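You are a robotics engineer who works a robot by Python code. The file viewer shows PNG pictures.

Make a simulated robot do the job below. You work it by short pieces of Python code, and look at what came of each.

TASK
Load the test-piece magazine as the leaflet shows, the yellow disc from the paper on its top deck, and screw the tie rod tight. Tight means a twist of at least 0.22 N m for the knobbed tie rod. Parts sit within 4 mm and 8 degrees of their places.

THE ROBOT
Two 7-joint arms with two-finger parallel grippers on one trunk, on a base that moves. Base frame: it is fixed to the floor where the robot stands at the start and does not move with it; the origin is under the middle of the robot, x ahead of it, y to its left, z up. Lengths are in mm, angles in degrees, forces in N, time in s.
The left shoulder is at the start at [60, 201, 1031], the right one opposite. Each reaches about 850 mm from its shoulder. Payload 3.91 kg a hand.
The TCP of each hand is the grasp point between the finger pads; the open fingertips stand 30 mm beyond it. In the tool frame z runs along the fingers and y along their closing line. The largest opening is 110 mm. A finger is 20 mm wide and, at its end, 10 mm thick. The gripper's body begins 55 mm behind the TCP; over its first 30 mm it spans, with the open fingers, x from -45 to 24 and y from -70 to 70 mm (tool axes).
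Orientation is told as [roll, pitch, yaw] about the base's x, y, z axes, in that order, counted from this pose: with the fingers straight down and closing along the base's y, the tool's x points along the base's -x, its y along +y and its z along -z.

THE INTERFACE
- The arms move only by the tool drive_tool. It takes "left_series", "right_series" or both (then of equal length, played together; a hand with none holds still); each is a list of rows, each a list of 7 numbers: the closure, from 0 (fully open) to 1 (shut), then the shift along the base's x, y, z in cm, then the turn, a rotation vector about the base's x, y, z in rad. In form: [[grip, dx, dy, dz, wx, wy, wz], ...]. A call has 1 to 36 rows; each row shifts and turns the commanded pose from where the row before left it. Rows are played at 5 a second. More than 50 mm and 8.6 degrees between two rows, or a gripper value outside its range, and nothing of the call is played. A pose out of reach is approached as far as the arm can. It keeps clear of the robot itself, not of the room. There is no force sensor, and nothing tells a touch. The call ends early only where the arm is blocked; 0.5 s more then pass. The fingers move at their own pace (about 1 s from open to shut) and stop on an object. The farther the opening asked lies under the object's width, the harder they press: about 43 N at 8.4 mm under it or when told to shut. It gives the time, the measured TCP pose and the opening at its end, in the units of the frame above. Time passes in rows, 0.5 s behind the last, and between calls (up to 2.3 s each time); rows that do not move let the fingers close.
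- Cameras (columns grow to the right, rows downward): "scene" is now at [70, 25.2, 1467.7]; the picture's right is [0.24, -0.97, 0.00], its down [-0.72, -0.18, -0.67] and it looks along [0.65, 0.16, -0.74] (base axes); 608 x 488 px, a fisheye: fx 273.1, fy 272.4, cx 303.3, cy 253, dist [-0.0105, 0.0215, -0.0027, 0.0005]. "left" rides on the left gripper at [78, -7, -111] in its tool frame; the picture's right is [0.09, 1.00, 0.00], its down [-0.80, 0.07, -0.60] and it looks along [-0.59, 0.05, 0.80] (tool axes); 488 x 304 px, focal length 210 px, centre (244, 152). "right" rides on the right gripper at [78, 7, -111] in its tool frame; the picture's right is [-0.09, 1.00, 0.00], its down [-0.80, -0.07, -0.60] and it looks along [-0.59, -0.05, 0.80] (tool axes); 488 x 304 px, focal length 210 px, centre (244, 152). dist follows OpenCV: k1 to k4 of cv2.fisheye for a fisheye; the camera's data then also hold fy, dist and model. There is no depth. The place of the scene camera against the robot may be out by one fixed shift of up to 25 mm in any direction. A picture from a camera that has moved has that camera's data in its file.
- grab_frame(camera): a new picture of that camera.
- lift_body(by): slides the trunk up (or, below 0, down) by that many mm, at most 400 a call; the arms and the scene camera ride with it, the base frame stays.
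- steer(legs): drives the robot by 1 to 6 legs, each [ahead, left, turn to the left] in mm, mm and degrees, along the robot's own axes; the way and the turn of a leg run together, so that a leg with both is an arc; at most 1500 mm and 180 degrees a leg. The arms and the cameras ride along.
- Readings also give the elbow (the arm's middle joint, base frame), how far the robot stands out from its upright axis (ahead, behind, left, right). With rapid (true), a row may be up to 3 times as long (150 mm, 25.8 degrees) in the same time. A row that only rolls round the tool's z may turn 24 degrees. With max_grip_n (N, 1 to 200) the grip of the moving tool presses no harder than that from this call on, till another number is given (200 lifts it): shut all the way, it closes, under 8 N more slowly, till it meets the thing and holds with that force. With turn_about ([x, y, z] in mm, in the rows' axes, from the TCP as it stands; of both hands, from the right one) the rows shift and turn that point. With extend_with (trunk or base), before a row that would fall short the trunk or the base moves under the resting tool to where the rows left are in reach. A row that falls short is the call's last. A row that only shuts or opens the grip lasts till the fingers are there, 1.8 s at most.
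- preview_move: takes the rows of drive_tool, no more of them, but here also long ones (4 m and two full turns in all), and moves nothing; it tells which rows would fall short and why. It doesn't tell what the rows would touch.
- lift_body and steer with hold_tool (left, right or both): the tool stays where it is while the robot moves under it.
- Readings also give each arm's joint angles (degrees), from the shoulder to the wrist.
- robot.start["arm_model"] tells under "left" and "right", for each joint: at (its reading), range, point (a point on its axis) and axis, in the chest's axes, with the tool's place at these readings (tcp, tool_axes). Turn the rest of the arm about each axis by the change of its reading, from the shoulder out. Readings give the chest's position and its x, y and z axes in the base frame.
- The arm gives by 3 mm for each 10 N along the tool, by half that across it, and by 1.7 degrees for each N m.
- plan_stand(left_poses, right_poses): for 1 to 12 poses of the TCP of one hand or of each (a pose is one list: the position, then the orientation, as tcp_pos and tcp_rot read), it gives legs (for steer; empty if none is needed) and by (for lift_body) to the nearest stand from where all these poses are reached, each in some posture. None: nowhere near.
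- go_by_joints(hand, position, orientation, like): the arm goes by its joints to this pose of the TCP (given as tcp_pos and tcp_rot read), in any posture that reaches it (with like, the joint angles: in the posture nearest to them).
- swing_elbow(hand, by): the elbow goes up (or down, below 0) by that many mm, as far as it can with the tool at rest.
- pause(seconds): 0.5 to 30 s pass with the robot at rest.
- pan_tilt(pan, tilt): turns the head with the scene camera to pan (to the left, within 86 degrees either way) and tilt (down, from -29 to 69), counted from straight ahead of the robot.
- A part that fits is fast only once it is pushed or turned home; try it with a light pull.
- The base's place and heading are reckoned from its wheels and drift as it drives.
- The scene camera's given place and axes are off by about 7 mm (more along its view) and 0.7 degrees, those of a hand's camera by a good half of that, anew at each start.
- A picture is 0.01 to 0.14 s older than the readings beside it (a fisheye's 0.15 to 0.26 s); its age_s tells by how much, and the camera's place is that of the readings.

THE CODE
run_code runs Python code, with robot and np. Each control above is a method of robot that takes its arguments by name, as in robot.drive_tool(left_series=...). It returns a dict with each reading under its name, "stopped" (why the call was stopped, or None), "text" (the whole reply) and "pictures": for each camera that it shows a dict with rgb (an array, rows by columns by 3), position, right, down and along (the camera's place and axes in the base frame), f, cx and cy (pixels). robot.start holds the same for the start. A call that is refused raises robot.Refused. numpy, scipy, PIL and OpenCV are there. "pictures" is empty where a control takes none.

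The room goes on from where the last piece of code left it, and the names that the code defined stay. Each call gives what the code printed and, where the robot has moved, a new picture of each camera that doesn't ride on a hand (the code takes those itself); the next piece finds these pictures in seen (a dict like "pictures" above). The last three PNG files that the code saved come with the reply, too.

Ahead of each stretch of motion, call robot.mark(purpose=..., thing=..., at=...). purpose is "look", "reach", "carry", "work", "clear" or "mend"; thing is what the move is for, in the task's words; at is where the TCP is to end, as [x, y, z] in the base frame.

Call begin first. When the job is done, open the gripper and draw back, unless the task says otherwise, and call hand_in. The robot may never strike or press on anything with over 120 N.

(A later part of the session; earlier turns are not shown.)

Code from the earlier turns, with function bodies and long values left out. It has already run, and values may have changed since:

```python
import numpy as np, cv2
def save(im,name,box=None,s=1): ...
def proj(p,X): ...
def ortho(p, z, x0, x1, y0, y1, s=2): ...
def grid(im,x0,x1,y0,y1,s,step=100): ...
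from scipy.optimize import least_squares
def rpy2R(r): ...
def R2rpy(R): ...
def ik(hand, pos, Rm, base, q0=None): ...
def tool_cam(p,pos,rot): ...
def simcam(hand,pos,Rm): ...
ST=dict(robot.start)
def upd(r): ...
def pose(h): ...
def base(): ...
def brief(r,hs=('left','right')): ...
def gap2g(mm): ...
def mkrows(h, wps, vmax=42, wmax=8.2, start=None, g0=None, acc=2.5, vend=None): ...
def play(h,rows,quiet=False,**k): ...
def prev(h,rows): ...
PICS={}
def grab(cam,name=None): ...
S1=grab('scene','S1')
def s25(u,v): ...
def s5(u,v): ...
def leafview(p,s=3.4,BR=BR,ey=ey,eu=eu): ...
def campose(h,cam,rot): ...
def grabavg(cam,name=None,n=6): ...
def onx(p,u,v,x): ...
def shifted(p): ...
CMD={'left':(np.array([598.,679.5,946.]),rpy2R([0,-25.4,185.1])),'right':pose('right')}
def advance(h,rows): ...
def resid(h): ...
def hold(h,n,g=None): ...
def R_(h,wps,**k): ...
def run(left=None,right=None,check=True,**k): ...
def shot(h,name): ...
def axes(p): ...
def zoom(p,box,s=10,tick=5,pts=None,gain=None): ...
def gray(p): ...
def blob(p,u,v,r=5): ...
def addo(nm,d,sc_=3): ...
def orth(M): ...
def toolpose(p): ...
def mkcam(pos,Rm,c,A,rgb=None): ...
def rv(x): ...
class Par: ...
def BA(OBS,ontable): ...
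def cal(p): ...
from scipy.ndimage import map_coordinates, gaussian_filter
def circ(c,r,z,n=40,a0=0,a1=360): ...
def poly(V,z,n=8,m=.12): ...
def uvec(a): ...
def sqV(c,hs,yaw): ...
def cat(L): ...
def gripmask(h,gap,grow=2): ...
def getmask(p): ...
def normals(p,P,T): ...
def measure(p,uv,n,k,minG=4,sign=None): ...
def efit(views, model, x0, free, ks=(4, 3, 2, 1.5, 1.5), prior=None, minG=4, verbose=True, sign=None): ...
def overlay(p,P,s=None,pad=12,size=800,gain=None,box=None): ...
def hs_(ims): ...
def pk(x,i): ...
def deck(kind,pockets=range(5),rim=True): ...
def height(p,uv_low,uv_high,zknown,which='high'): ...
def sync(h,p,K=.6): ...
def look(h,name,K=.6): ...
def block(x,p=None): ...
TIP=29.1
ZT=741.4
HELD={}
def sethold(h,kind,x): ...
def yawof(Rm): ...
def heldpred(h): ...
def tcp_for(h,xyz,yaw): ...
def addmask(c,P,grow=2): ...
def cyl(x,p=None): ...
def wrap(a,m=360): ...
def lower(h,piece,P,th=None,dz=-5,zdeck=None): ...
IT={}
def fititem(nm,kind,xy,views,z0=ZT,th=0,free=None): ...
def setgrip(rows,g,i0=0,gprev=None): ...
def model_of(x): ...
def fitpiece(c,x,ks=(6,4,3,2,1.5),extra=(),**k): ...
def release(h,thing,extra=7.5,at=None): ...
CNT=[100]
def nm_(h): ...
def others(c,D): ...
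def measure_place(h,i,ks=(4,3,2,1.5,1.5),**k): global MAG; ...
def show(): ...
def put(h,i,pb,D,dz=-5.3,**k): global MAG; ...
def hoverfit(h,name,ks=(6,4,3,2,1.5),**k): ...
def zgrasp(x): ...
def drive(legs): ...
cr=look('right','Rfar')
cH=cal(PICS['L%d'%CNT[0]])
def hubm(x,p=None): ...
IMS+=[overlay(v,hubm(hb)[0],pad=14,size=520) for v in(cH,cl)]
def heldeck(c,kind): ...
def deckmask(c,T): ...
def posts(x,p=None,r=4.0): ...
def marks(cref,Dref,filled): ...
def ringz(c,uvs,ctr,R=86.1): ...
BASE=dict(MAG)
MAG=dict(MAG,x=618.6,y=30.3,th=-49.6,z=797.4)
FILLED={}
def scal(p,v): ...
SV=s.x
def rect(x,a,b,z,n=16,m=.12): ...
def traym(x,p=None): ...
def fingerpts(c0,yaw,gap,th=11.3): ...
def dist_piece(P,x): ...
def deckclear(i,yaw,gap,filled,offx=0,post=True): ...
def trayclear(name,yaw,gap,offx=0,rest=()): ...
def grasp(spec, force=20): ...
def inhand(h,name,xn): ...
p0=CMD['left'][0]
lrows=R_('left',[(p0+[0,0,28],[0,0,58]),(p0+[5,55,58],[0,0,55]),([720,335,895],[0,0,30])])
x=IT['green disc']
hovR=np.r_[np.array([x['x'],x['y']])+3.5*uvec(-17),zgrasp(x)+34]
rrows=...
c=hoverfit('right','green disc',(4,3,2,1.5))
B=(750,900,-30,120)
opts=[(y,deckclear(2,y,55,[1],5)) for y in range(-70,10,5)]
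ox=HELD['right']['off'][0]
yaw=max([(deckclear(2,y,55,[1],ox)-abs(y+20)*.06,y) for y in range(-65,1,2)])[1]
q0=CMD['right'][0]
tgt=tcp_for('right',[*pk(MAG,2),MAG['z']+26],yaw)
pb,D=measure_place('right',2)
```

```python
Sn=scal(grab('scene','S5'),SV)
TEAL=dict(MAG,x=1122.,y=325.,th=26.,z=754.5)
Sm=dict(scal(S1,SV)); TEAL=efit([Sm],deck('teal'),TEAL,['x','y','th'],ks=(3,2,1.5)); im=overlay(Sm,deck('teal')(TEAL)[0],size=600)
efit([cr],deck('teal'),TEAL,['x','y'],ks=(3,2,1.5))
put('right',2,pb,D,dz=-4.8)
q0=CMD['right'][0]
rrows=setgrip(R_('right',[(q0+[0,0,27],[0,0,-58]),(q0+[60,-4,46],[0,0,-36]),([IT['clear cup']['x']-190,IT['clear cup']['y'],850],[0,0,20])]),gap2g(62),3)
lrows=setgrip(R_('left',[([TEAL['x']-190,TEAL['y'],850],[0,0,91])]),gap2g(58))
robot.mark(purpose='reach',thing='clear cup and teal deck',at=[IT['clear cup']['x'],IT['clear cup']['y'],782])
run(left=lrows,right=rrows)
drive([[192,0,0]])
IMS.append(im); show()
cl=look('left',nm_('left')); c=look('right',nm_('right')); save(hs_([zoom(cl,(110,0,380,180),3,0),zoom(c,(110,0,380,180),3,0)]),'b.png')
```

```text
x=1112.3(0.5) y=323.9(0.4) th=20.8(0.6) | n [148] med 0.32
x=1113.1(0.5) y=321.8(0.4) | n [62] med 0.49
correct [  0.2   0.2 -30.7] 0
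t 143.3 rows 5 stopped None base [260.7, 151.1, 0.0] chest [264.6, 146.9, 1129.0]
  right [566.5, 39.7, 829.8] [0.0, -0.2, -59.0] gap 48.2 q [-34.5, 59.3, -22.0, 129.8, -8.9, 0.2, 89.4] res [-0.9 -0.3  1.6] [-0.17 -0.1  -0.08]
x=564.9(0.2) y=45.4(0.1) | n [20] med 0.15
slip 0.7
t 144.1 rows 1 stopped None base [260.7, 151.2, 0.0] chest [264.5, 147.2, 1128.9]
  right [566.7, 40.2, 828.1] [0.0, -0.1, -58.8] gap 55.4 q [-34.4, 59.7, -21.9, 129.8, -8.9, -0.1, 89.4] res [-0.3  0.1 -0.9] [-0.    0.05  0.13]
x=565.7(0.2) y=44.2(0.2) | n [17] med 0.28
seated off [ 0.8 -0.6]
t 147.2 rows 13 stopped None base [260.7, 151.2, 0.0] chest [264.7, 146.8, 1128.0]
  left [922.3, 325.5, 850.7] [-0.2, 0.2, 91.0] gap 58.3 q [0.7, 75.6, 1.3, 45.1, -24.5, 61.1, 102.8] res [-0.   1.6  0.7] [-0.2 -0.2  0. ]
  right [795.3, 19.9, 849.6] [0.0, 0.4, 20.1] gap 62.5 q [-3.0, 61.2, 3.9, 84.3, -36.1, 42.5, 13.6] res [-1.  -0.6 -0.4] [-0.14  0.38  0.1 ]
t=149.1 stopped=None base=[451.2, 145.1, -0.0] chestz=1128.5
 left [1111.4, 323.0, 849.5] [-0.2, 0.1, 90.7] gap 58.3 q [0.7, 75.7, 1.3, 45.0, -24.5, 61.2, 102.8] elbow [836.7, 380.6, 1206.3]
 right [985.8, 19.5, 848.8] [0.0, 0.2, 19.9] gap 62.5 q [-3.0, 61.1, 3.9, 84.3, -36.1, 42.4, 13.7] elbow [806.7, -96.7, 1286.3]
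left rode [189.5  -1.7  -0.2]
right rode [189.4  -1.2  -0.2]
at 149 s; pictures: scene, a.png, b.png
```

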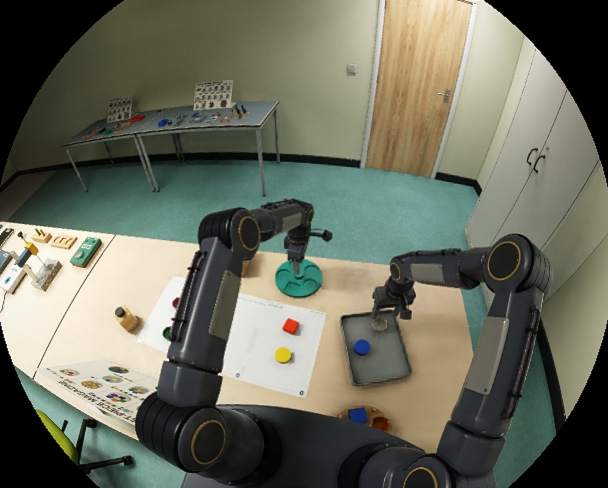

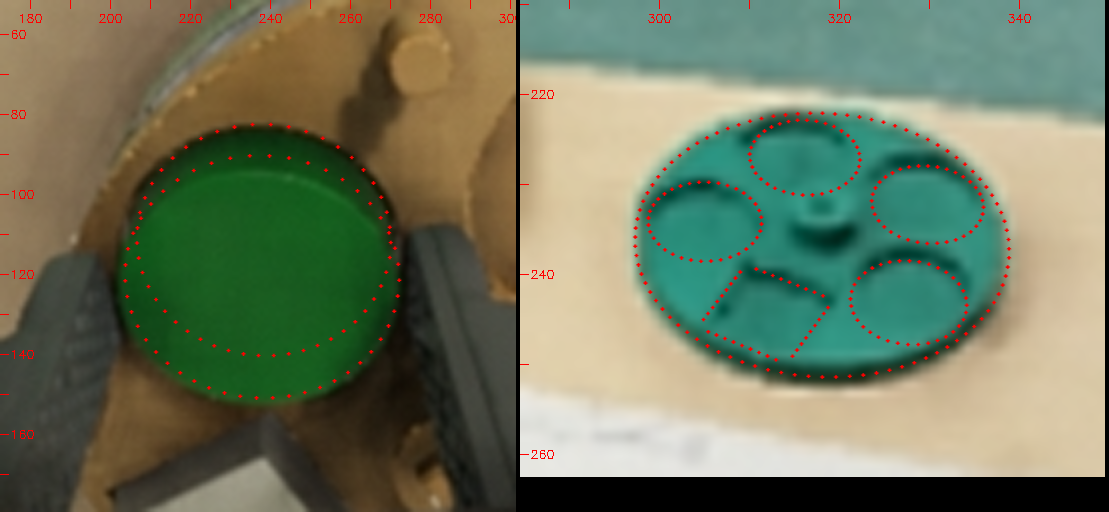

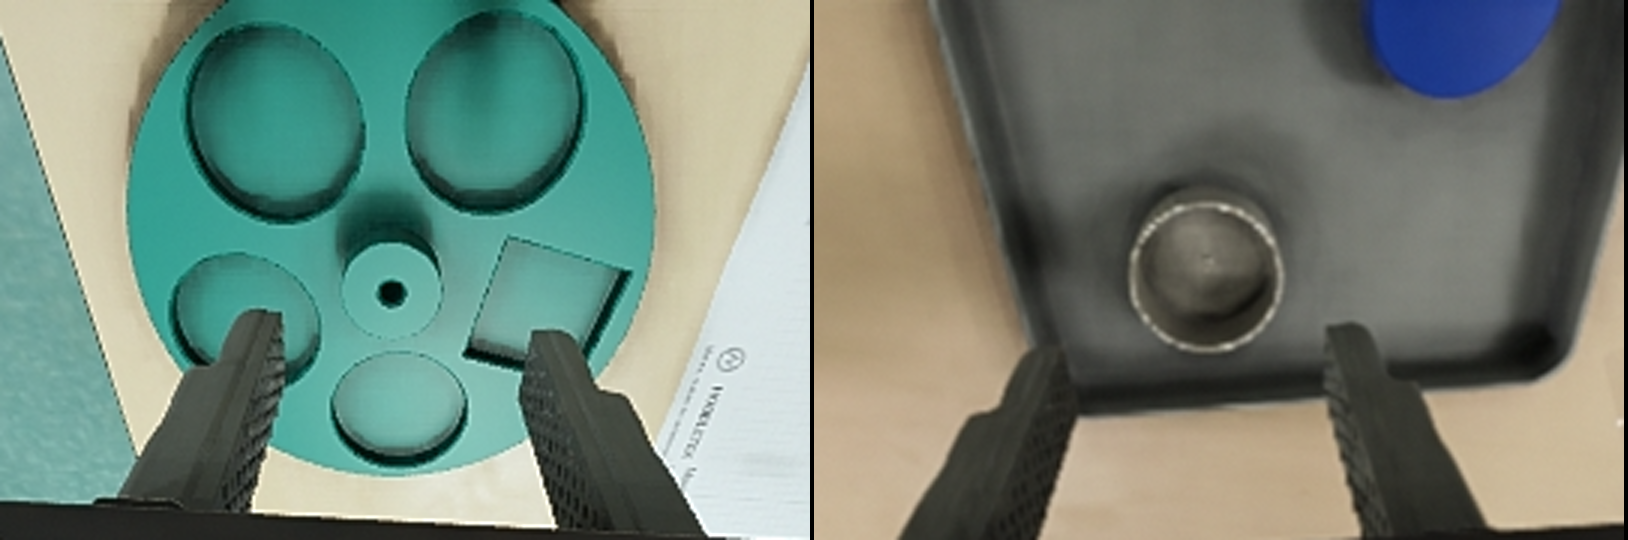

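```python
names=[k for k in PICS if k[0]=='R' and k[1:].isdigit()][-5:]; print(names,[PICS[k]['gap'] for k in names])
save(hs_([zoom(PICS[k],(190,62,290,170),5,10,gain=.6) for k in names[1:4]]),'a.png')
TEAL=efit([cl],deck('teal'),dict(TEAL,z=754.4),['x','y','th'],ks=(6,4,3,2,1.5)); efit([cl],deck('teal'),TEAL,['x','y','th','z'],ks=(2,1.5))
hb=efit([cl],hubm,dict(x=TEAL['x'],y=TEAL['y'],r=15.7,z=TEAL['z']+16),['x','y','r'],ks=(3,2,1.5))
x=IT['clear cup']=fitpiece(c,dict(IT['clear cup'],r=24.1))
save(hs_([overlay(cl,np.vstack([deck('teal')(TEAL)[0],hubm(hb)[0]]),size=900),overlay(c,cyl(x)[0],pad=20,size=600)]),'b.png')
```

```text
['R155', 'R156', 'R157', 'R158', 'R160'] [48.2, 48.2, 48.2, 55.4, 62.5]
x=1115.2(0.1) y=326.6(0.1) th=25.6(0.1) | n [184] med 0.35
x=1115.1(0.1) y=326.5(0.1) th=25.6(0.1) z=754.9(0.2) | n [181] med 0.27
x=1115.1(0.1) y=326.8(0.1) r=15.5(0.1) | n [45] med 0.08
x=983.3(0.1) y=18.9(0.1) | n [45] med 0.29
at 149 s; pictures: a.png, b.png
```

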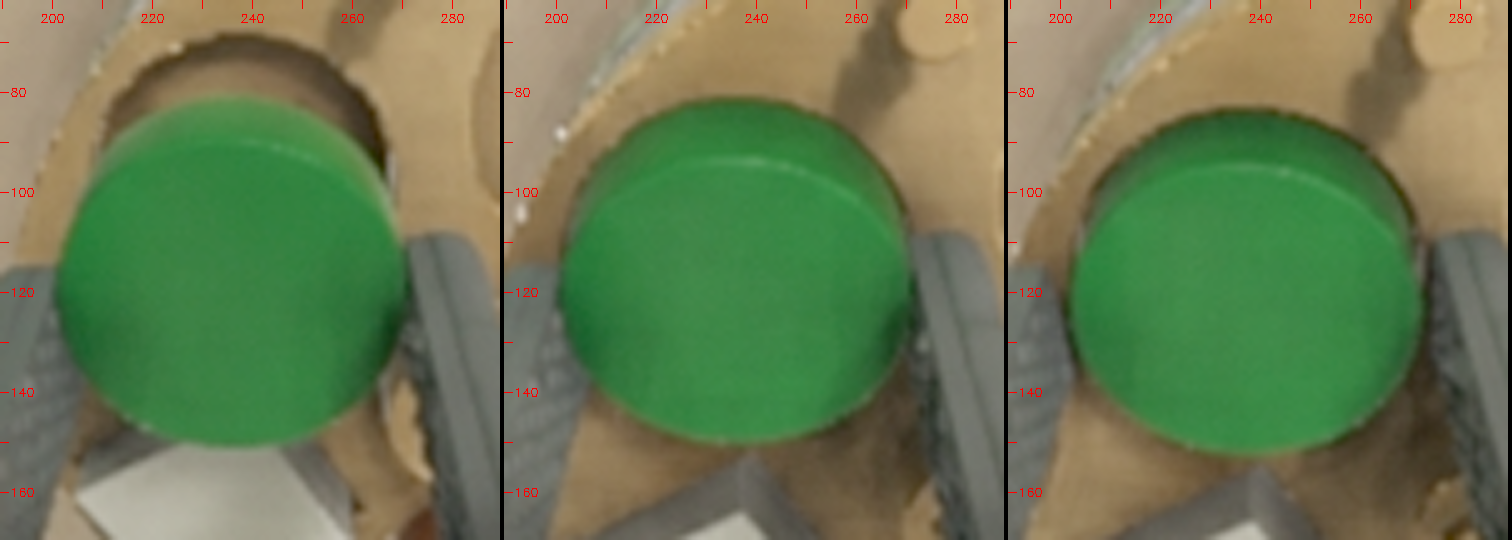

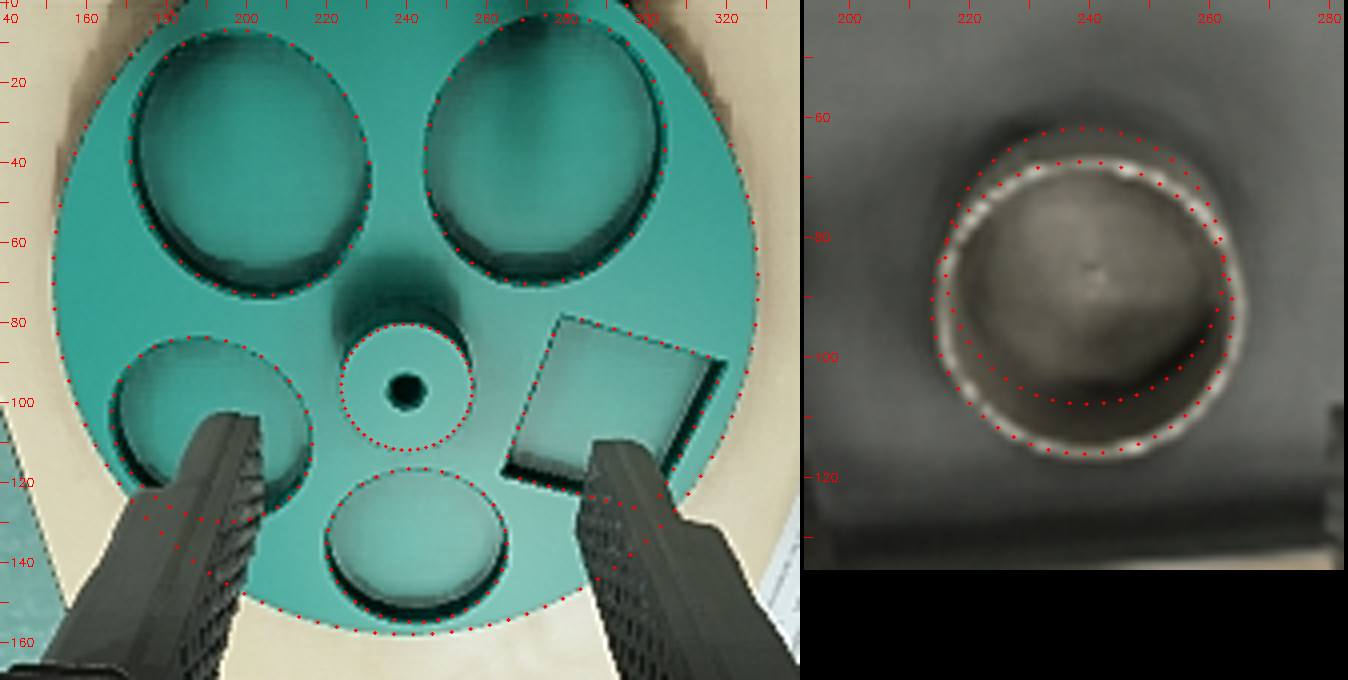

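```python
def tdisc(x,p=None):
    P,T=circ((0,0),x['r'],x['h']/2,48); Rm=rv([x['rx'],x['ry'],0]); return P@Rm.T+[x['x'],x['y'],x['zc']],T@Rm.T
ims=[]
for k in ['R156','R157','R158']:
    v=cal(PICS[k]); pos,Rm=v['tp']; w=pos+Rm@np.array([5.3,.2,35.4]); y=dict(x=w[0],y=w[1],z0=w[2],h=15,r=24.5,kind='disc')
    F=dict(FILLED); FILLED={i:F[i] for i in F if i!=2}
    Dk=efit([others(addmask(v,cyl(y)[0],3),MAG)],deck('tan'),MAG,['x','y','th'],ks=(4,3,2,1.5)); FILLED=F
    print(k,pos.round(1),R2rpy(Rm).round(1),'raw',toolpose(PICS[k])[0].round(1),'pocket in tool',(Rm.T@(np.r_[pk(Dk,2),Dk['z']]-pos)).round(1))
    ims.append(overlay(v,deck('tan')(Dk)[0],box=(180,20,400,180),s=4))
save(np.vstack([hs_(ims[:2]),hs_([ims[2],ims[2]*0])]),'a.png')
```

```text
x=618.2(0.1) y=31.0(0.1) th=-50.7(0.2) | n [62] med 0.31
R156 [567.2  39.8 858.9] [ -0.2  -0.  -58.9] raw [567.3  39.9 858.8] pocket in tool [ 5.6  0.9 61.3]
x=618.1(0.2) y=30.4(0.1) th=-50.5(0.3) | n [40] med 0.29
R157 [567.   40.1 829. ] [  0.   -0.1 -58.9] raw [566.8  40.2 829.5] pocket in tool [ 4.7  0.1 31.4]
x=619.8(0.2) y=30.6(0.1) th=-49.5(0.2) | n [33] med 0.22
R158 [566.7  40.5 828.6] [  0.1  -0.1 -58.9] raw [566.5  40.8 828.3] pocket in tool [ 2.9  1.  31. ]
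at 149 s; pictures: a.png
```

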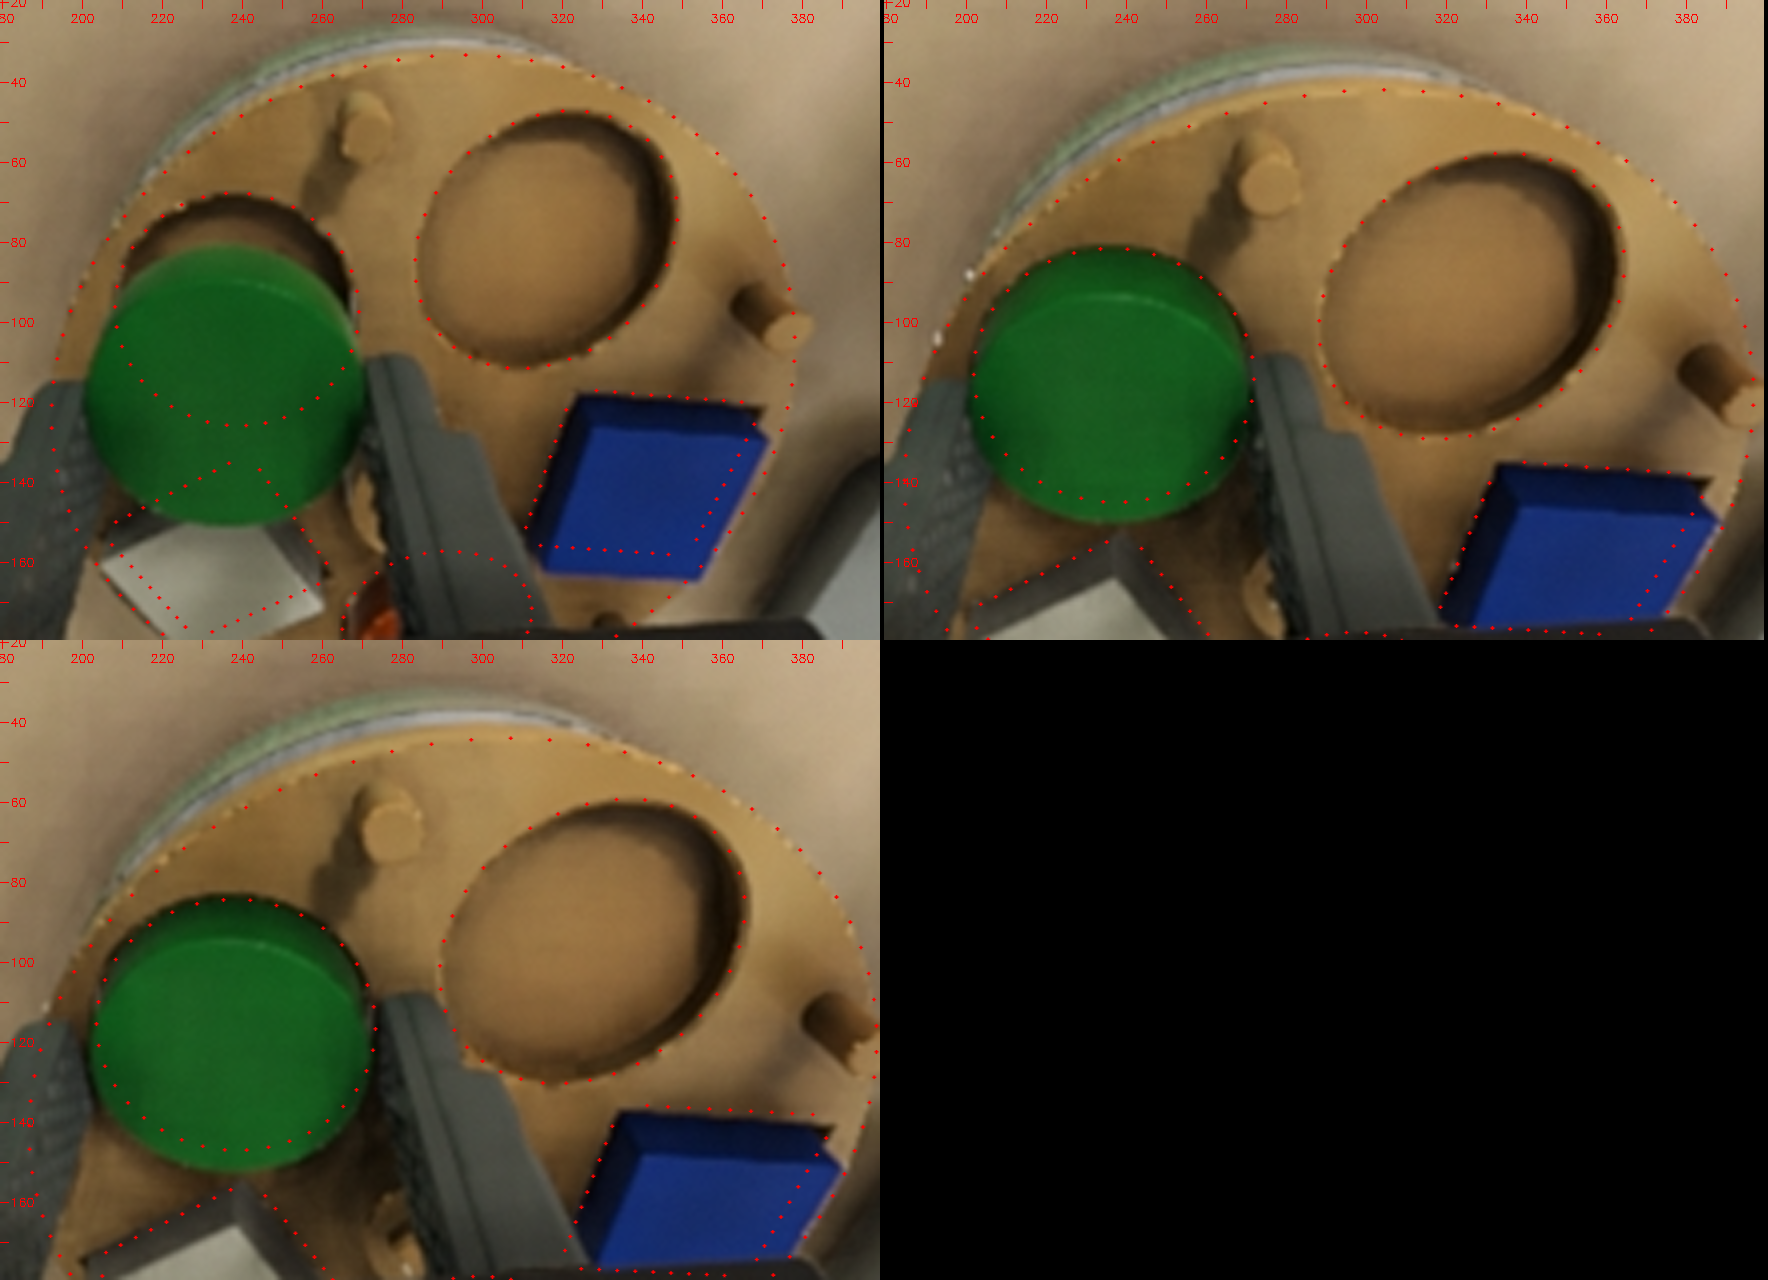

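```python
x=IT['clear cup']=fitpiece(c,dict(IT['clear cup'],r=24.7),(2,1.5,1.5))
TEAL['z']=754.6
endL=np.array([TEAL['x'],TEAL['y'],TEAL['z']+2.3+TIP]); endR=np.array([x['x'],x['y'],zgrasp(x)])
robot.mark(purpose='reach',thing='teal deck and clear cup',at=endR.round().tolist())
run(left=R_('left',[(endL+[0,0,22],[0,0,91]),(endL,[0,0,91])],vmax=20,acc=1.5,vend=2.5),right=R_('right',[(endR+[0,0,22],[0,0,20]),(endR,[0,0,20])],vmax=20,acc=1.5,vend=2.5))
cl=look('left',nm_('left')); T1=efit([cl],deck('teal'),TEAL,['x','y','th'],ks=(3,2,1.5)); efit([cl],deck('teal'),T1,['x','y','th','z'],ks=(2,1.5)); print(CMD['left'][0])
c=look('right',nm_('right')); xn=fitpiece(c,x,(3,2,1.5)); print(CMD['right'][0])
assert np.hypot(T1['x']-CMD['left'][0][0],T1['y']-CMD['left'][0][1])<3 and np.hypot(xn['x']-x['x'],xn['y']-x['y'])<3
run(right=hold('right',1,1.0),max_grip_n=20)
inhand('right','clear cup',xn)
run(left=hold('left',1,1.0),max_grip_n=40)
cl=look('left',nm_('left')); T1=efit([cl],deck('teal'),T1,['x','y','th'],ks=(3,2,1.5)); T1=efit([cl],deck('teal'),T1,['x','y','th','z'],ks=(2,1.5))
sethold('left','deck',dict(T1,z0=T1['z'])); HELD['left']['name']='teal deck'; THICK=T1['z']-ZT; print(THICK,ST['right_finger_gap'])
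IMS.append(overlay(cl,deck('teal')(T1)[0],box=(110,0,380,180),s=4)); show()
```

```text
x=983.5(0.1) y=19.9(0.1) | n [38] med 0.21
t 150.6 rows 5 stopped None base [451.0, 145.1, -0.0] chest [455.3, 147.7, 1128.5]
  left [1114.9, 326.2, 784.6] [0.1, 0.1, 90.9] gap 58.3 q [2.7, 84.8, 0.6, 37.3, -24.1, 59.0, 101.0] res [-0.3 -0.4 -1.4] [-0.1  0.1 -0.1]
  right [981.9, 20.0, 782.9] [0.0, 0.2, 19.9] gap 62.5 q [-2.0, 69.8, 1.2, 80.9, -37.7, 36.3, 14.7] res [-1.6  0.1  0.7] [-0.07  0.19 -0.1 ]
x=1115.1(0.1) y=326.6(0.1) th=25.8(0.1) | n [120] med 0.34
x=1115.2(0.1) y=326.5(0.1) th=25.8(0.1) z=754.6(0.1) | n [121] med 0.35
[1114.75289219  326.03217091  785.21106417]
x=982.7(0.1) y=20.5(0.1) | n [45] med 0.23
[982.74379883  19.87544389 782.24884038]
t 152.1 rows 1 stopped None base [451.1, 145.1, -0.0] chest [455.4, 147.7, 1128.5]
  right [981.7, 19.7, 782.6] [0.0, -0.1, 19.8] gap 47.5 q [-2.1, 69.7, 1.0, 81.3, -37.8, 35.7, 14.8] res [-1.  -0.2  0.4] [ 0.04 -0.23 -0.08]
x=983.1(0.1) y=20.2(0.2) | n [30] med 0.18
in hand [-1.1  0.2 38.4] -19.9
t 153.5 rows 1 stopped None base [451.1, 145.1, -0.0] chest [455.3, 147.8, 1128.5]
  left [1115.1, 326.1, 785.0] [0.2, 0.1, 90.9] gap 31.0 q [2.7, 84.8, 0.6, 37.2, -24.1, 59.2, 101.0] res [ 0.3  0.1 -0.2] [-0.07  0.16 -0.05]
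x=1114.7(0.1) y=326.3(0.1) th=25.6(0.1) | n [120] med 0.32
x=1114.6(0.1) y=326.5(0.1) th=25.6(0.1) z=754.2(0.1) | n [117] med 0.29
in hand [-0.7 -0.  31. ] 24.6
12.787601877477528 47.5
at 154 s; pictures: scene, a.png
```

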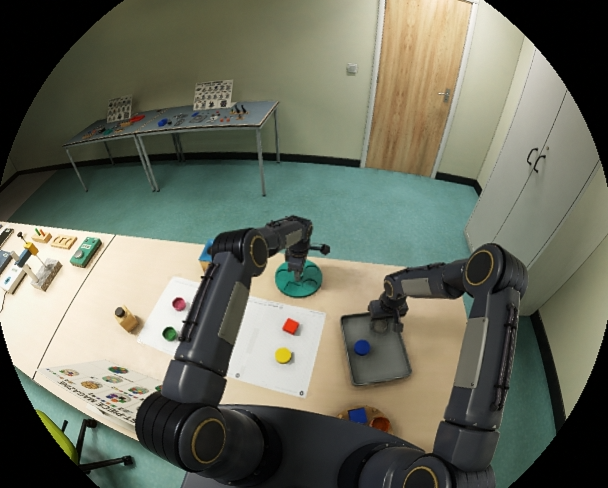

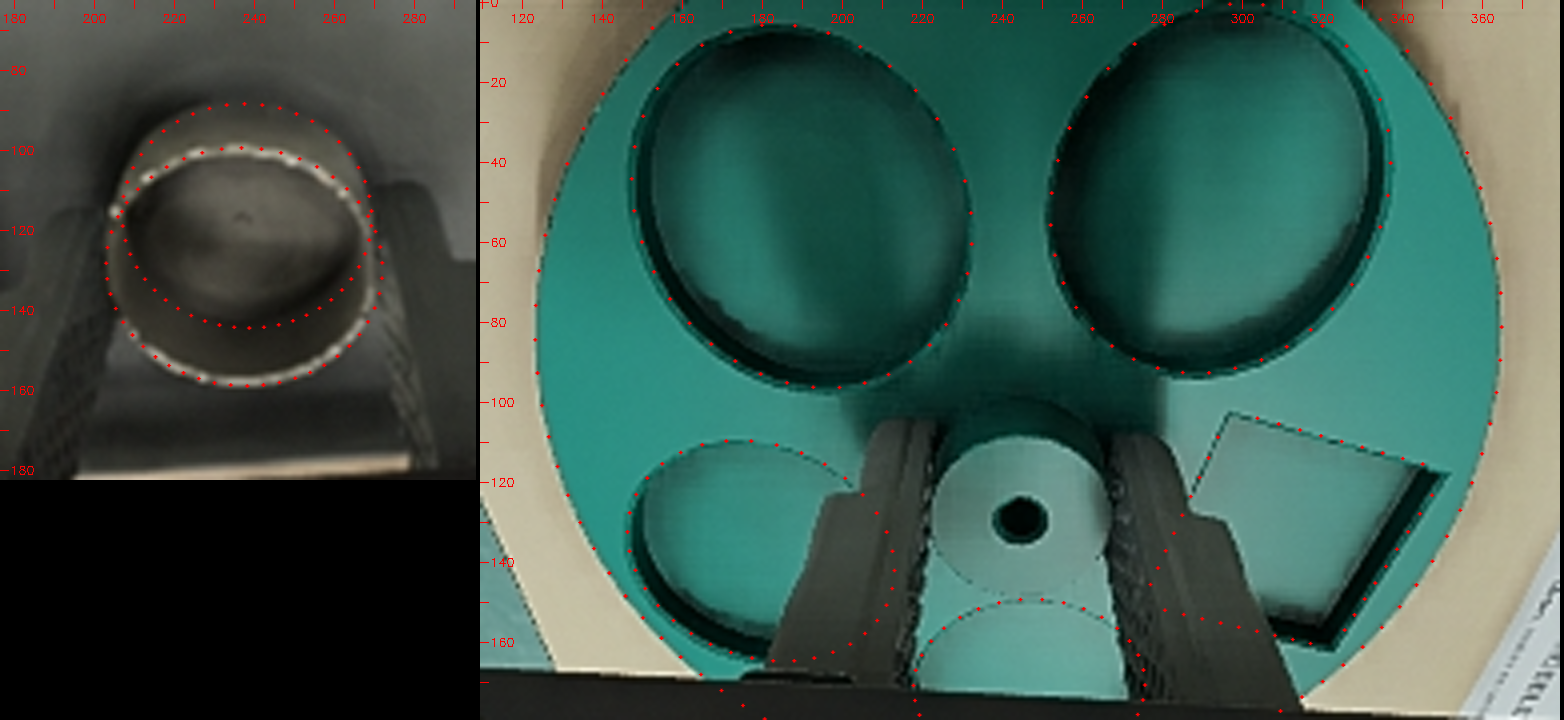

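```python
IT['clear cup']['r']=24.3; HELD['right']['r']=24.3
p0=CMD['left'][0]; q0=CMD['right'][0]
yaw=wrap(MAG['th']-216); print(yaw)
tgt=tcp_for('right',[*pk(MAG,3),MAG['z']+48],yaw)
lrows=R_('left',[(p0+[-2,0,35],[0,0,90]),(p0+[-70,-5,88],[0,0,80]),([835,305,895],[0,0,50])],wmax=7,vmax=38)
rrows=R_('right',[(q0+[0,0,38],[0,0,21]),(q0+[-50,6,88],[0,0,40]),(tgt+[136,-30,0],[0,0,yaw])])
robot.mark(purpose='carry',thing='clear cup and teal deck',at=(tgt-[0,0,53]).round().tolist())
run(left=lrows,right=rrows)
drive([[-136,30,0]])
pb,D=measure_place('right',3,ks=(6,4,3,2,1.5)); show()
c=cal(PICS['R%d'%CNT[0]]); save(zoom(c,(260,10,370,120),8,10,gain=.7),'b.png')
```

```text
93.526731457001
t 156.3 rows 12 stopped None base [451.1, 145.1, -0.0] chest [453.5, 146.5, 1127.5]
  left [833.7, 307.0, 895.2] [-0.3, 0.0, 50.0] gap 31.0 q [-7.2, 40.7, -2.4, 120.5, -43.5, 27.1, 95.8] res [-1.3  2.   0.2] [-0.19 -0.23 -0.  ]
  right [751.7, 55.5, 884.9] [0.1, 0.2, 93.4] gap 47.5 q [-15.4, 45.4, 6.0, 131.9, -67.7, 25.1, -6.5] res [0.7 0.8 0.9] [-0.21  0.09 -0.13]
t=158.0 stopped=None base=[311.5, 178.1, 0.0] chestz=1127.4
 left [695.8, 336.0, 895.1] [-0.3, 0.0, 50.1] gap 31.0 q [-7.3, 40.6, -2.4, 120.6, -43.5, 27.1, 95.9] elbow [590.7, 441.4, 1378.6]
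 right [612.7, 84.9, 884.9] [-0.1, -0.1, 93.9] gap 47.5 q [-15.4, 45.2, 5.9, 132.2, -68.2, 24.8, -6.6] elbow [606.0, -48.1, 1372.9]
left rode [-138.3   29.1    0.5]
right rode [-138.8   29.2    0.3]
x=613.0(0.1) y=85.1(0.1) | n [31] med 0.22
slip 0.4 -1.3
x=617.5(0.1) y=31.3(0.1) th=-50.3(0.2) | n [45] med 0.17
deck moved -0.6 0.4 pocket-piece [1.  1.2]
at 158 s; pictures: scene, a.png, b.png
```

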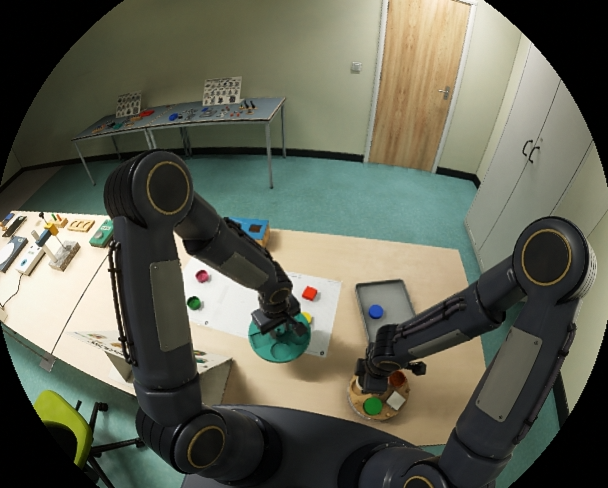

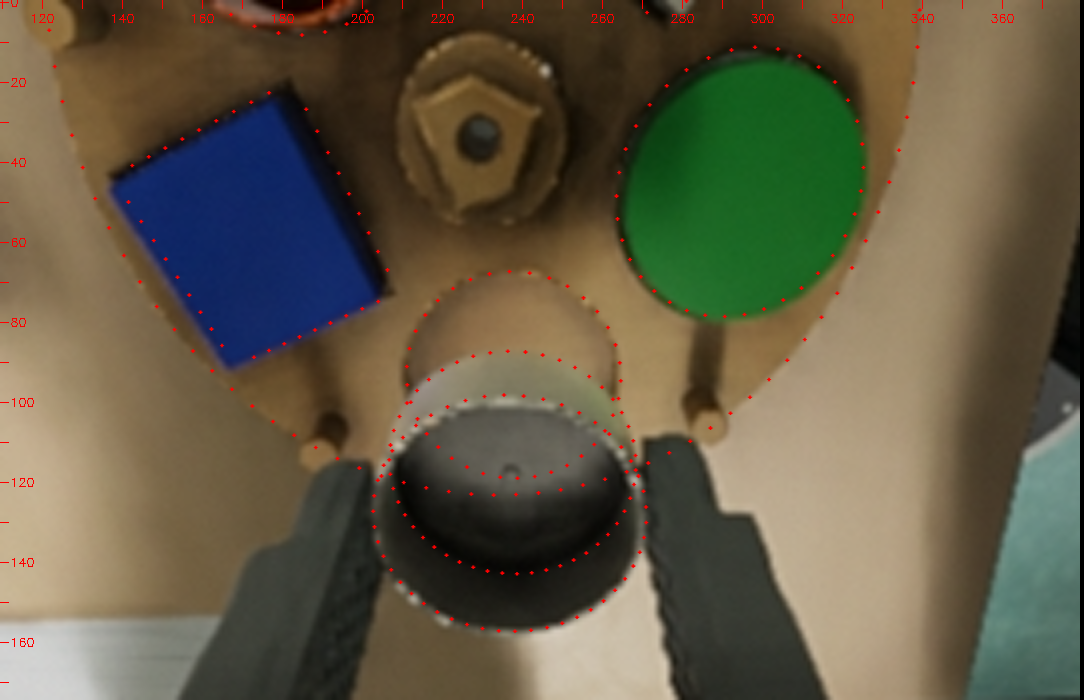

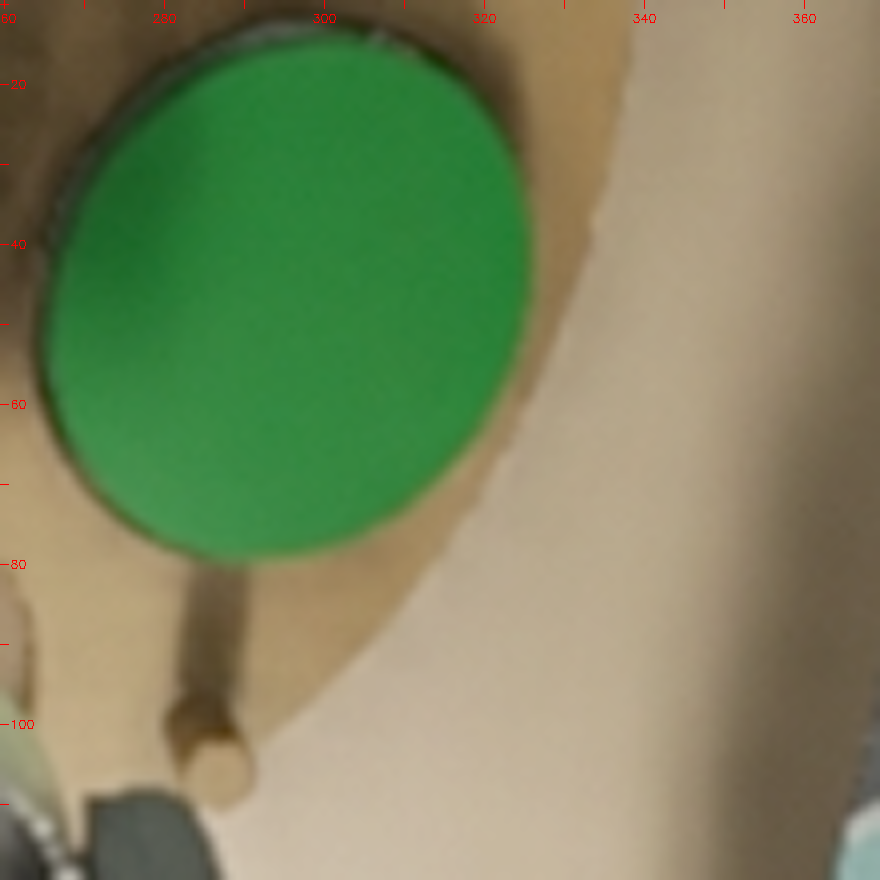

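```python
def gfit(v,D,i,col,r=24.4,h=15):
    g=v['rgb'].astype(float); u=dict(v); ch=np.clip(col(g),0,255); u['rgb']=np.dstack([ch]*3).astype(np.uint8); u.pop('sm',None)
    P=pk(D,i); y=dict(x=P[0],y=P[1],zc=D['z']-6+h/2,h=h,r=r,rx=0.,ry=0.)
    y1=efit([u],tdisc,y,['x','y'],ks=(3,2,1.5)); print(' off',round(y1['x']-P[0],1),round(y1['y']-P[1],1))
    y2=efit([u],tdisc,y1,['x','y','rx','ry','r'],ks=(2,1.5,1.5)); return y1,y2
y1,y2=gfit(c,D,2,lambda g:3*(g[...,1]-g[...,0])+60)
print('orange, for comparison'); gfit(cH,efit([others(addmask(cH,block(dict(x=653.2,y=-11.1,th=-50,hs=20,h=20,z0=792))[0]),BASE)],deck('grey'),BASE,['x','y'],ks=(2,1.5),verbose=False),1,lambda g:1.5*(g[...,0]-g[...,2])+20)
save(overlay(c,tdisc(y1)[0],size=800,gain=.7),'a.png')
```

```text
x=564.5(0.1) y=44.7(0.1) | n [32] med 0.12
 off 0.4 -0.2
x=564.7(0.1) y=44.6(0.1) rx=-2.5(1.2) ry=-1.1(1.1) r=24.7(0.1) | n [38] med 0.05
orange, for comparison
x=590.9(0.1) y=-15.3(0.1) | n [31] med 0.17
 off 0.7 0.2
x=591.1(0.1) y=-15.7(0.1) rx=-0.5(0.9) ry=-0.4(0.9) r=24.7(0.1) | n [44] med 0.05
at 158 s; pictures: a.png
```

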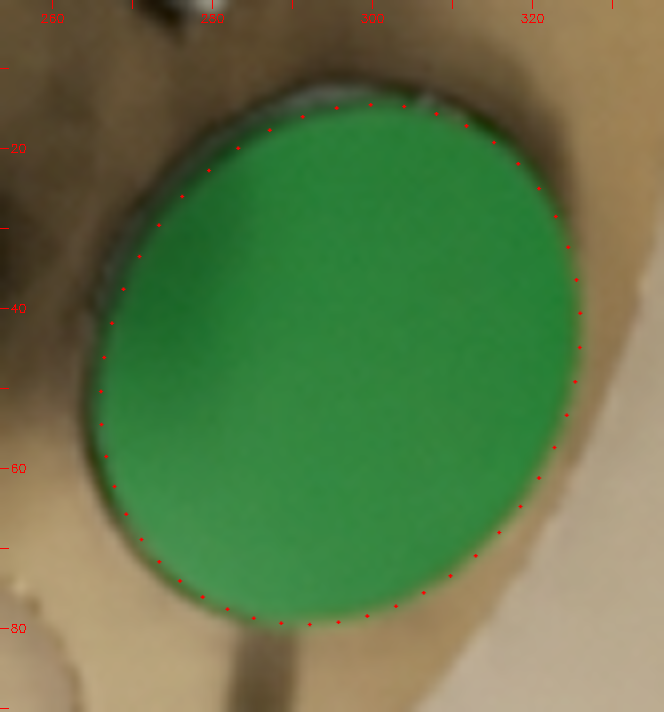

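```python
def rimfit(c,x):
    g=gaussian_filter(gray(c),.5); y=dict(x,rr_=23.4)
    for it in range(3):
        P,T=circ((y['x'],y['y']),y['rr_'],y['z0']+y['h'],72); uv,n=normals(c,P,T); s=np.arange(-2.5,2.51,.1)
        Q=uv[:,None]+s[None,:,None]*n[:,None]; pr=map_coordinates(g,[Q[...,1],Q[...,0]],order=3); i=pr.argmax(1)
        ok=(pr.max(1)-np.maximum(pr[:,0],pr[:,-1])>12); q=uv+s[i][:,None]*n
        f=lambda v:((proj(c,circ(v[:2],v[2],y['z0']+y['h'],72)[0])-q)*n).sum(1)[ok]
        v=least_squares(f,[y['x'],y['y'],y['rr_']],loss='cauchy',f_scale=.4).x; y.update(x=v[0],y=v[1],rr_=v[2])
    print('rim',v.round(2),ok.sum(),'vs',round(x['x'],1),round(x['y'],1)); return y
pb=rimfit(c,heldpred('right')); sethold('right','cup',pb); HELD['right']['name']='clear cup'
MAG.update(x=D['x'],y=D['y'])
yaw=wrap(MAG['th']-216); tgt=tcp_for('right',[*pk(D,3),MAG['z']+10],yaw)
run(right=R_('right',[(tgt,[0,0,yaw])],vmax=18,acc=1.5))
pb,D=measure_place('right',3); c=cal(PICS['R%d'%CNT[0]]); pb=rimfit(c,heldpred('right')); print('pocket-piece',(pk(D,3)-[pb['x'],pb['y']]).round(1))
y1,y2=gfit(c,D,2,lambda g:3*(g[...,1]-g[...,0])+60); show()
```

```text
rim [613.3   86.14  24.24] 30 vs 612.6 86.4
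in hand [-0.9 -0.5 38.4] -19.9
t 159.5 rows 4 stopped None base [311.6, 178.0, 0.0] chest [315.1, 176.7, 1127.4]
  right [614.4, 84.9, 845.4] [-0.1, -0.1, 93.6] gap 47.5 q [-20.2, 53.4, -2.6, 130.4, -81.2, 17.1, 6.8] res [ 0.8 -0.5 -0.6] [ 0.11 -0.09  0.07]
x=614.2(0.1) y=84.8(0.1) | n [34] med 0.23
slip -0.3 -1.0
x=617.4(0.1) y=31.4(0.1) th=-50.6(0.2) | n [29] med 0.15
deck moved -0.1 0.1 pocket-piece [-0.1  1.6]
rim [614.51  85.67  24.04] 44 vs 614.6 85.8
pocket-piece [-0.4  0.8]
x=564.2(0.1) y=44.3(0.1) | n [34] med 0.13
 off 0.1 -1.0
x=564.4(0.1) y=44.4(0.1) rx=-0.9(0.8) ry=-1.3(0.8) r=24.7(0.1) | n [39] med 0.08
at 159 s; pictures: scene, a.png
```

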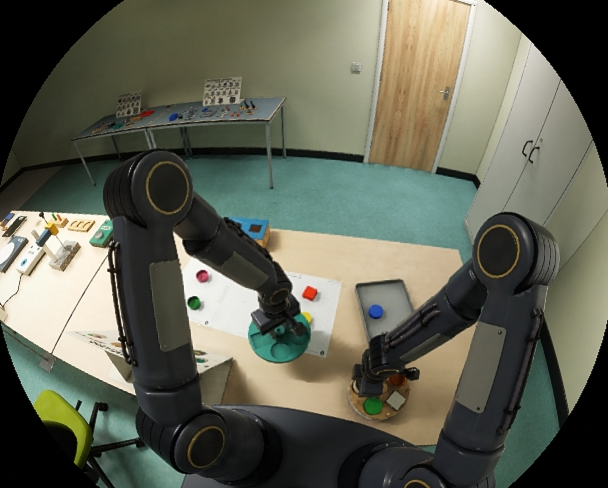

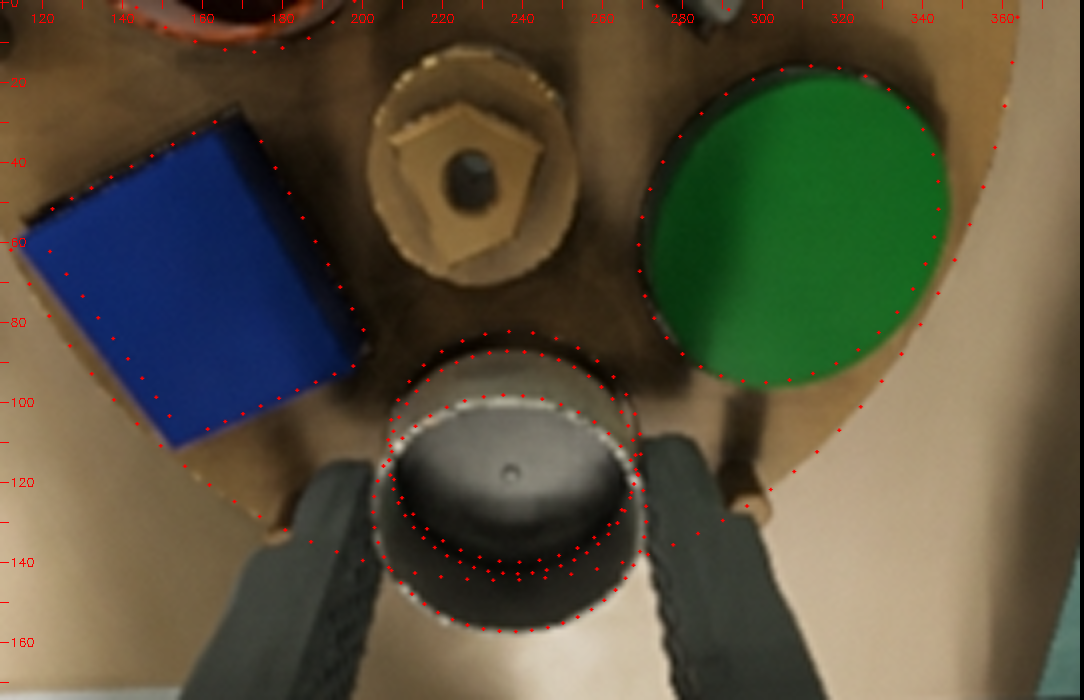

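```python
def lower(h,piece,P,th=None,dz=-5,zdeck=None):
    pos,Rm=CMD[h]; dy=0 if th is None else wrap(th-piece['th'],90); yaw=yawof(Rm)+dy
    off=Rm.T@(np.array([piece['x'],piece['y'],piece['z0']])-pos); Rn=rpy2R([0,0,yaw])
    end=np.array([P[0],P[1],zdeck+dz])-Rn@off; mid=np.array([P[0],P[1],zdeck+5])-Rn@off
    print('correct',(end-pos).round(1),round(dy,1))
    rows=R_(h,[(mid,Rn)],vmax=9,acc=1.2,vend=1.8)
    return rows+R_(h,[(end,Rn)],start=(mid,Rn),vmax=3.2,acc=1.3,vend=1),end
pb=dict(pb,x=pb['x']-.1,y=pb['y']-.25)
put('right',3,pb,D,dz=-5.3)
q0=CMD['right'][0]
robot.mark(purpose='reach',thing='blue disc',at=[894,66,780])
run(right=R_('right',[(q0+[0,0,28],[0,0,93]),(q0+[45,-4,52],[0,0,90])],vmax=30,vend=1.2))
c=look('right',nm_('right')); cTB=c
Dn=efit([others(c,MAG)],deck('tan'),MAG,['x','y','th'],ks=(3,2,1.5)); rimfit(c,dict(FILLED[3],x=pk(Dn,3)[0],y=pk(Dn,3)[1],z0=Dn['z']-6))
IMS.append(overlay(c,deck('tan')(Dn)[0],box=(150,0,400,180),s=4)); show()
```

```text
correct [ -0.3   1.  -15.1] 0
t 161.3 rows 7 stopped None base [311.6, 178.0, 0.0] chest [315.1, 176.7, 1127.4]
  right [614.0, 85.5, 830.1] [-0.1, -0.1, 93.5] gap 47.5 q [-21.9, 56.6, -5.3, 129.5, -88.3, 14.5, 14.3] res [ 0.1 -0.5 -0.6] [ 0.11 -0.09 -0.03]
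x=614.2(0.2) y=85.5(0.1) | n [42] med 0.32
slip 0.8
t 162.4 rows 1 stopped None base [311.6, 178.0, 0.0] chest [315.1, 176.7, 1127.4]
  right [614.5, 85.7, 830.0] [0.2, 0.0, 93.4] gap 57.8 q [-21.6, 56.6, -5.0, 129.3, -86.7, 14.8, 12.7] res [ 0.6  0.3 -0.1] [-0.05  0.19 -0.07]
x=614.1(0.1) y=84.9(0.1) | n [32] med 0.20
seated off [-0.  -1.6]
t 163.7 rows 5 stopped None base [311.6, 178.1, 0.0] chest [315.2, 176.6, 1127.4]
  right [658.7, 81.8, 881.9] [0.1, 0.1, 89.9] gap 54.9 q [-9.5, 46.6, 8.6, 123.9, -60.4, 29.7, -16.1] res [-0.3  0.1 -0.5] [-0.1  0.1 -0.1]
x=618.2(0.1) y=30.7(0.1) th=-51.0(0.1) | n [48] med 0.16
rim [614.29  85.47  23.95] 39 vs 615.4 85.7
at 164 s; pictures: scene, a.png
```

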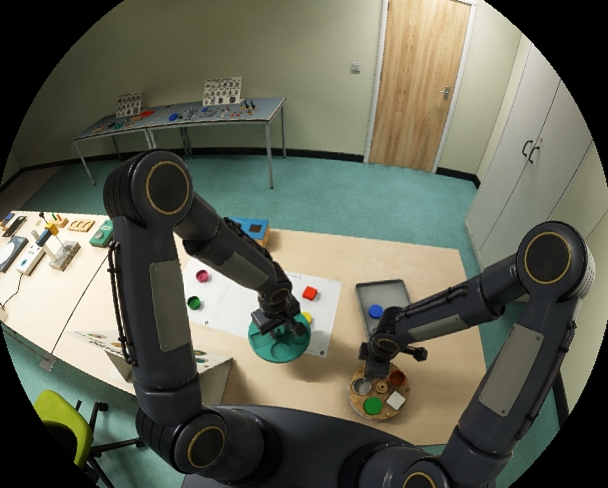

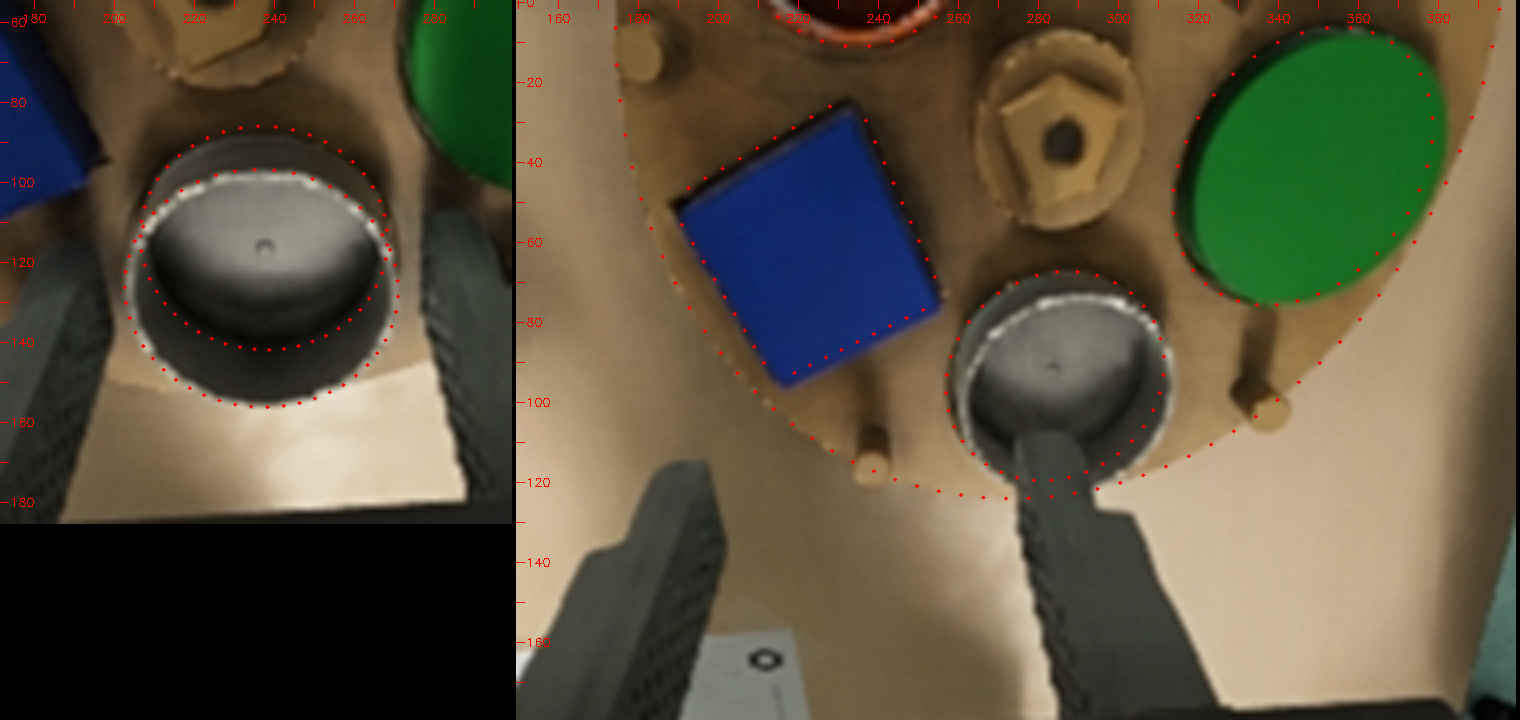

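```python
MAG.update(x=617.7,y=31.1,th=-50.6,rq=78.8,hp=16.0)
x=IT['blue disc']; x.update(r=24.5,h=15); hovR=np.array([x['x'],x['y'],zgrasp(x)+36])
rrows=setgrip(R_('right',[(hovR+[-50,2,50],[0,0,80]),(hovR,[0,0,78])],acc=1.5),gap2g(60),1)
yaw=MAG['th']-HELD['left']['dth']; print(yaw)
seat=tcp_for('left',[MAG['x'],MAG['y'],827.8],yaw); A=seat+np.r_[80*uvec(yaw+90),20]
lrows=hold('left',4)+R_('left',[(A+[0,60,12],[0,0,yaw+8]),(A,[0,0,yaw])],wmax=6,vmax=36)
robot.mark(purpose='carry',thing='teal deck',at=seat.round().tolist())
run(left=lrows,right=rrows)
c=look('left',nm_('left')); T2=heldeck(c,'teal')
def deckmask(c,T):
    return addmask(c,np.vstack([circ((T['x'],T['y']),87,T['z'])[0],circ((T['x'],T['y']),87,T['z']-13)[0]]),1)
cm=deckmask(others(c,MAG),T2)
def deckposts(x,p=None): return cat([deck('tan')(x),posts(x)])
D=efit([cm],deckposts,MAG,['x','y','th'],ks=(3,2,1.5,1.5),prior=dict(th=(MAG['th'],.3)))
D2=efit([cm],deckposts,D,['x','y','th','z'],ks=(2,1.5,1.5),prior=dict(th=(MAG['th'],.3),z=(797.6,1)))
save(overlay(c,np.vstack([deck('teal')(T2)[0],deckposts(D)[0]]),box=(20,0,300,180),s=5),'b.png')
hoverfit('right','blue disc',(4,3,2,1.5)); show()
```

```text
14.777214578387664
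t 167.5 rows 14 stopped None base [311.6, 178.0, 0.0] chest [315.3, 176.1, 1128.0]
  left [596.8, 109.2, 878.6] [-0.2, 0.2, 14.7] gap 31.0 q [-39.7, 58.9, 8.1, 114.9, -46.8, 29.3, 105.1] res [ 0.2  0.9 -0.2] [-0.24  0.14 -0.08]
  right [892.7, 65.6, 815.8] [-0.2, -0.1, 78.2] gap 59.7 q [2.2, 72.0, 13.8, 69.0, -45.4, 50.0, -42.8] res [-1.7 -0.7 -0.1] [ 0.06 -0.22  0.2 ]
x=597.4(0.1) y=109.1(0.1) th=-50.6(0.1) | n [131] med 0.38
slip 0.1 -0.1 0.1
x=618.9(0.2) y=31.0(0.1) th=-50.7(0.2) | n [47] med 0.14
x=618.6(0.4) y=31.3(0.4) th=-50.6(0.2) z=798.0(0.5) | n [48] med 0.17
x=894.4(0.1) y=67.2(0.1) | n [48] med 0.17
x=894.0(0.1) y=66.3(0.2) h=17.2(0.6) r=24.2(0.1) | n [54] med 0.14
at 168 s; pictures: scene, b.png, a.png
```

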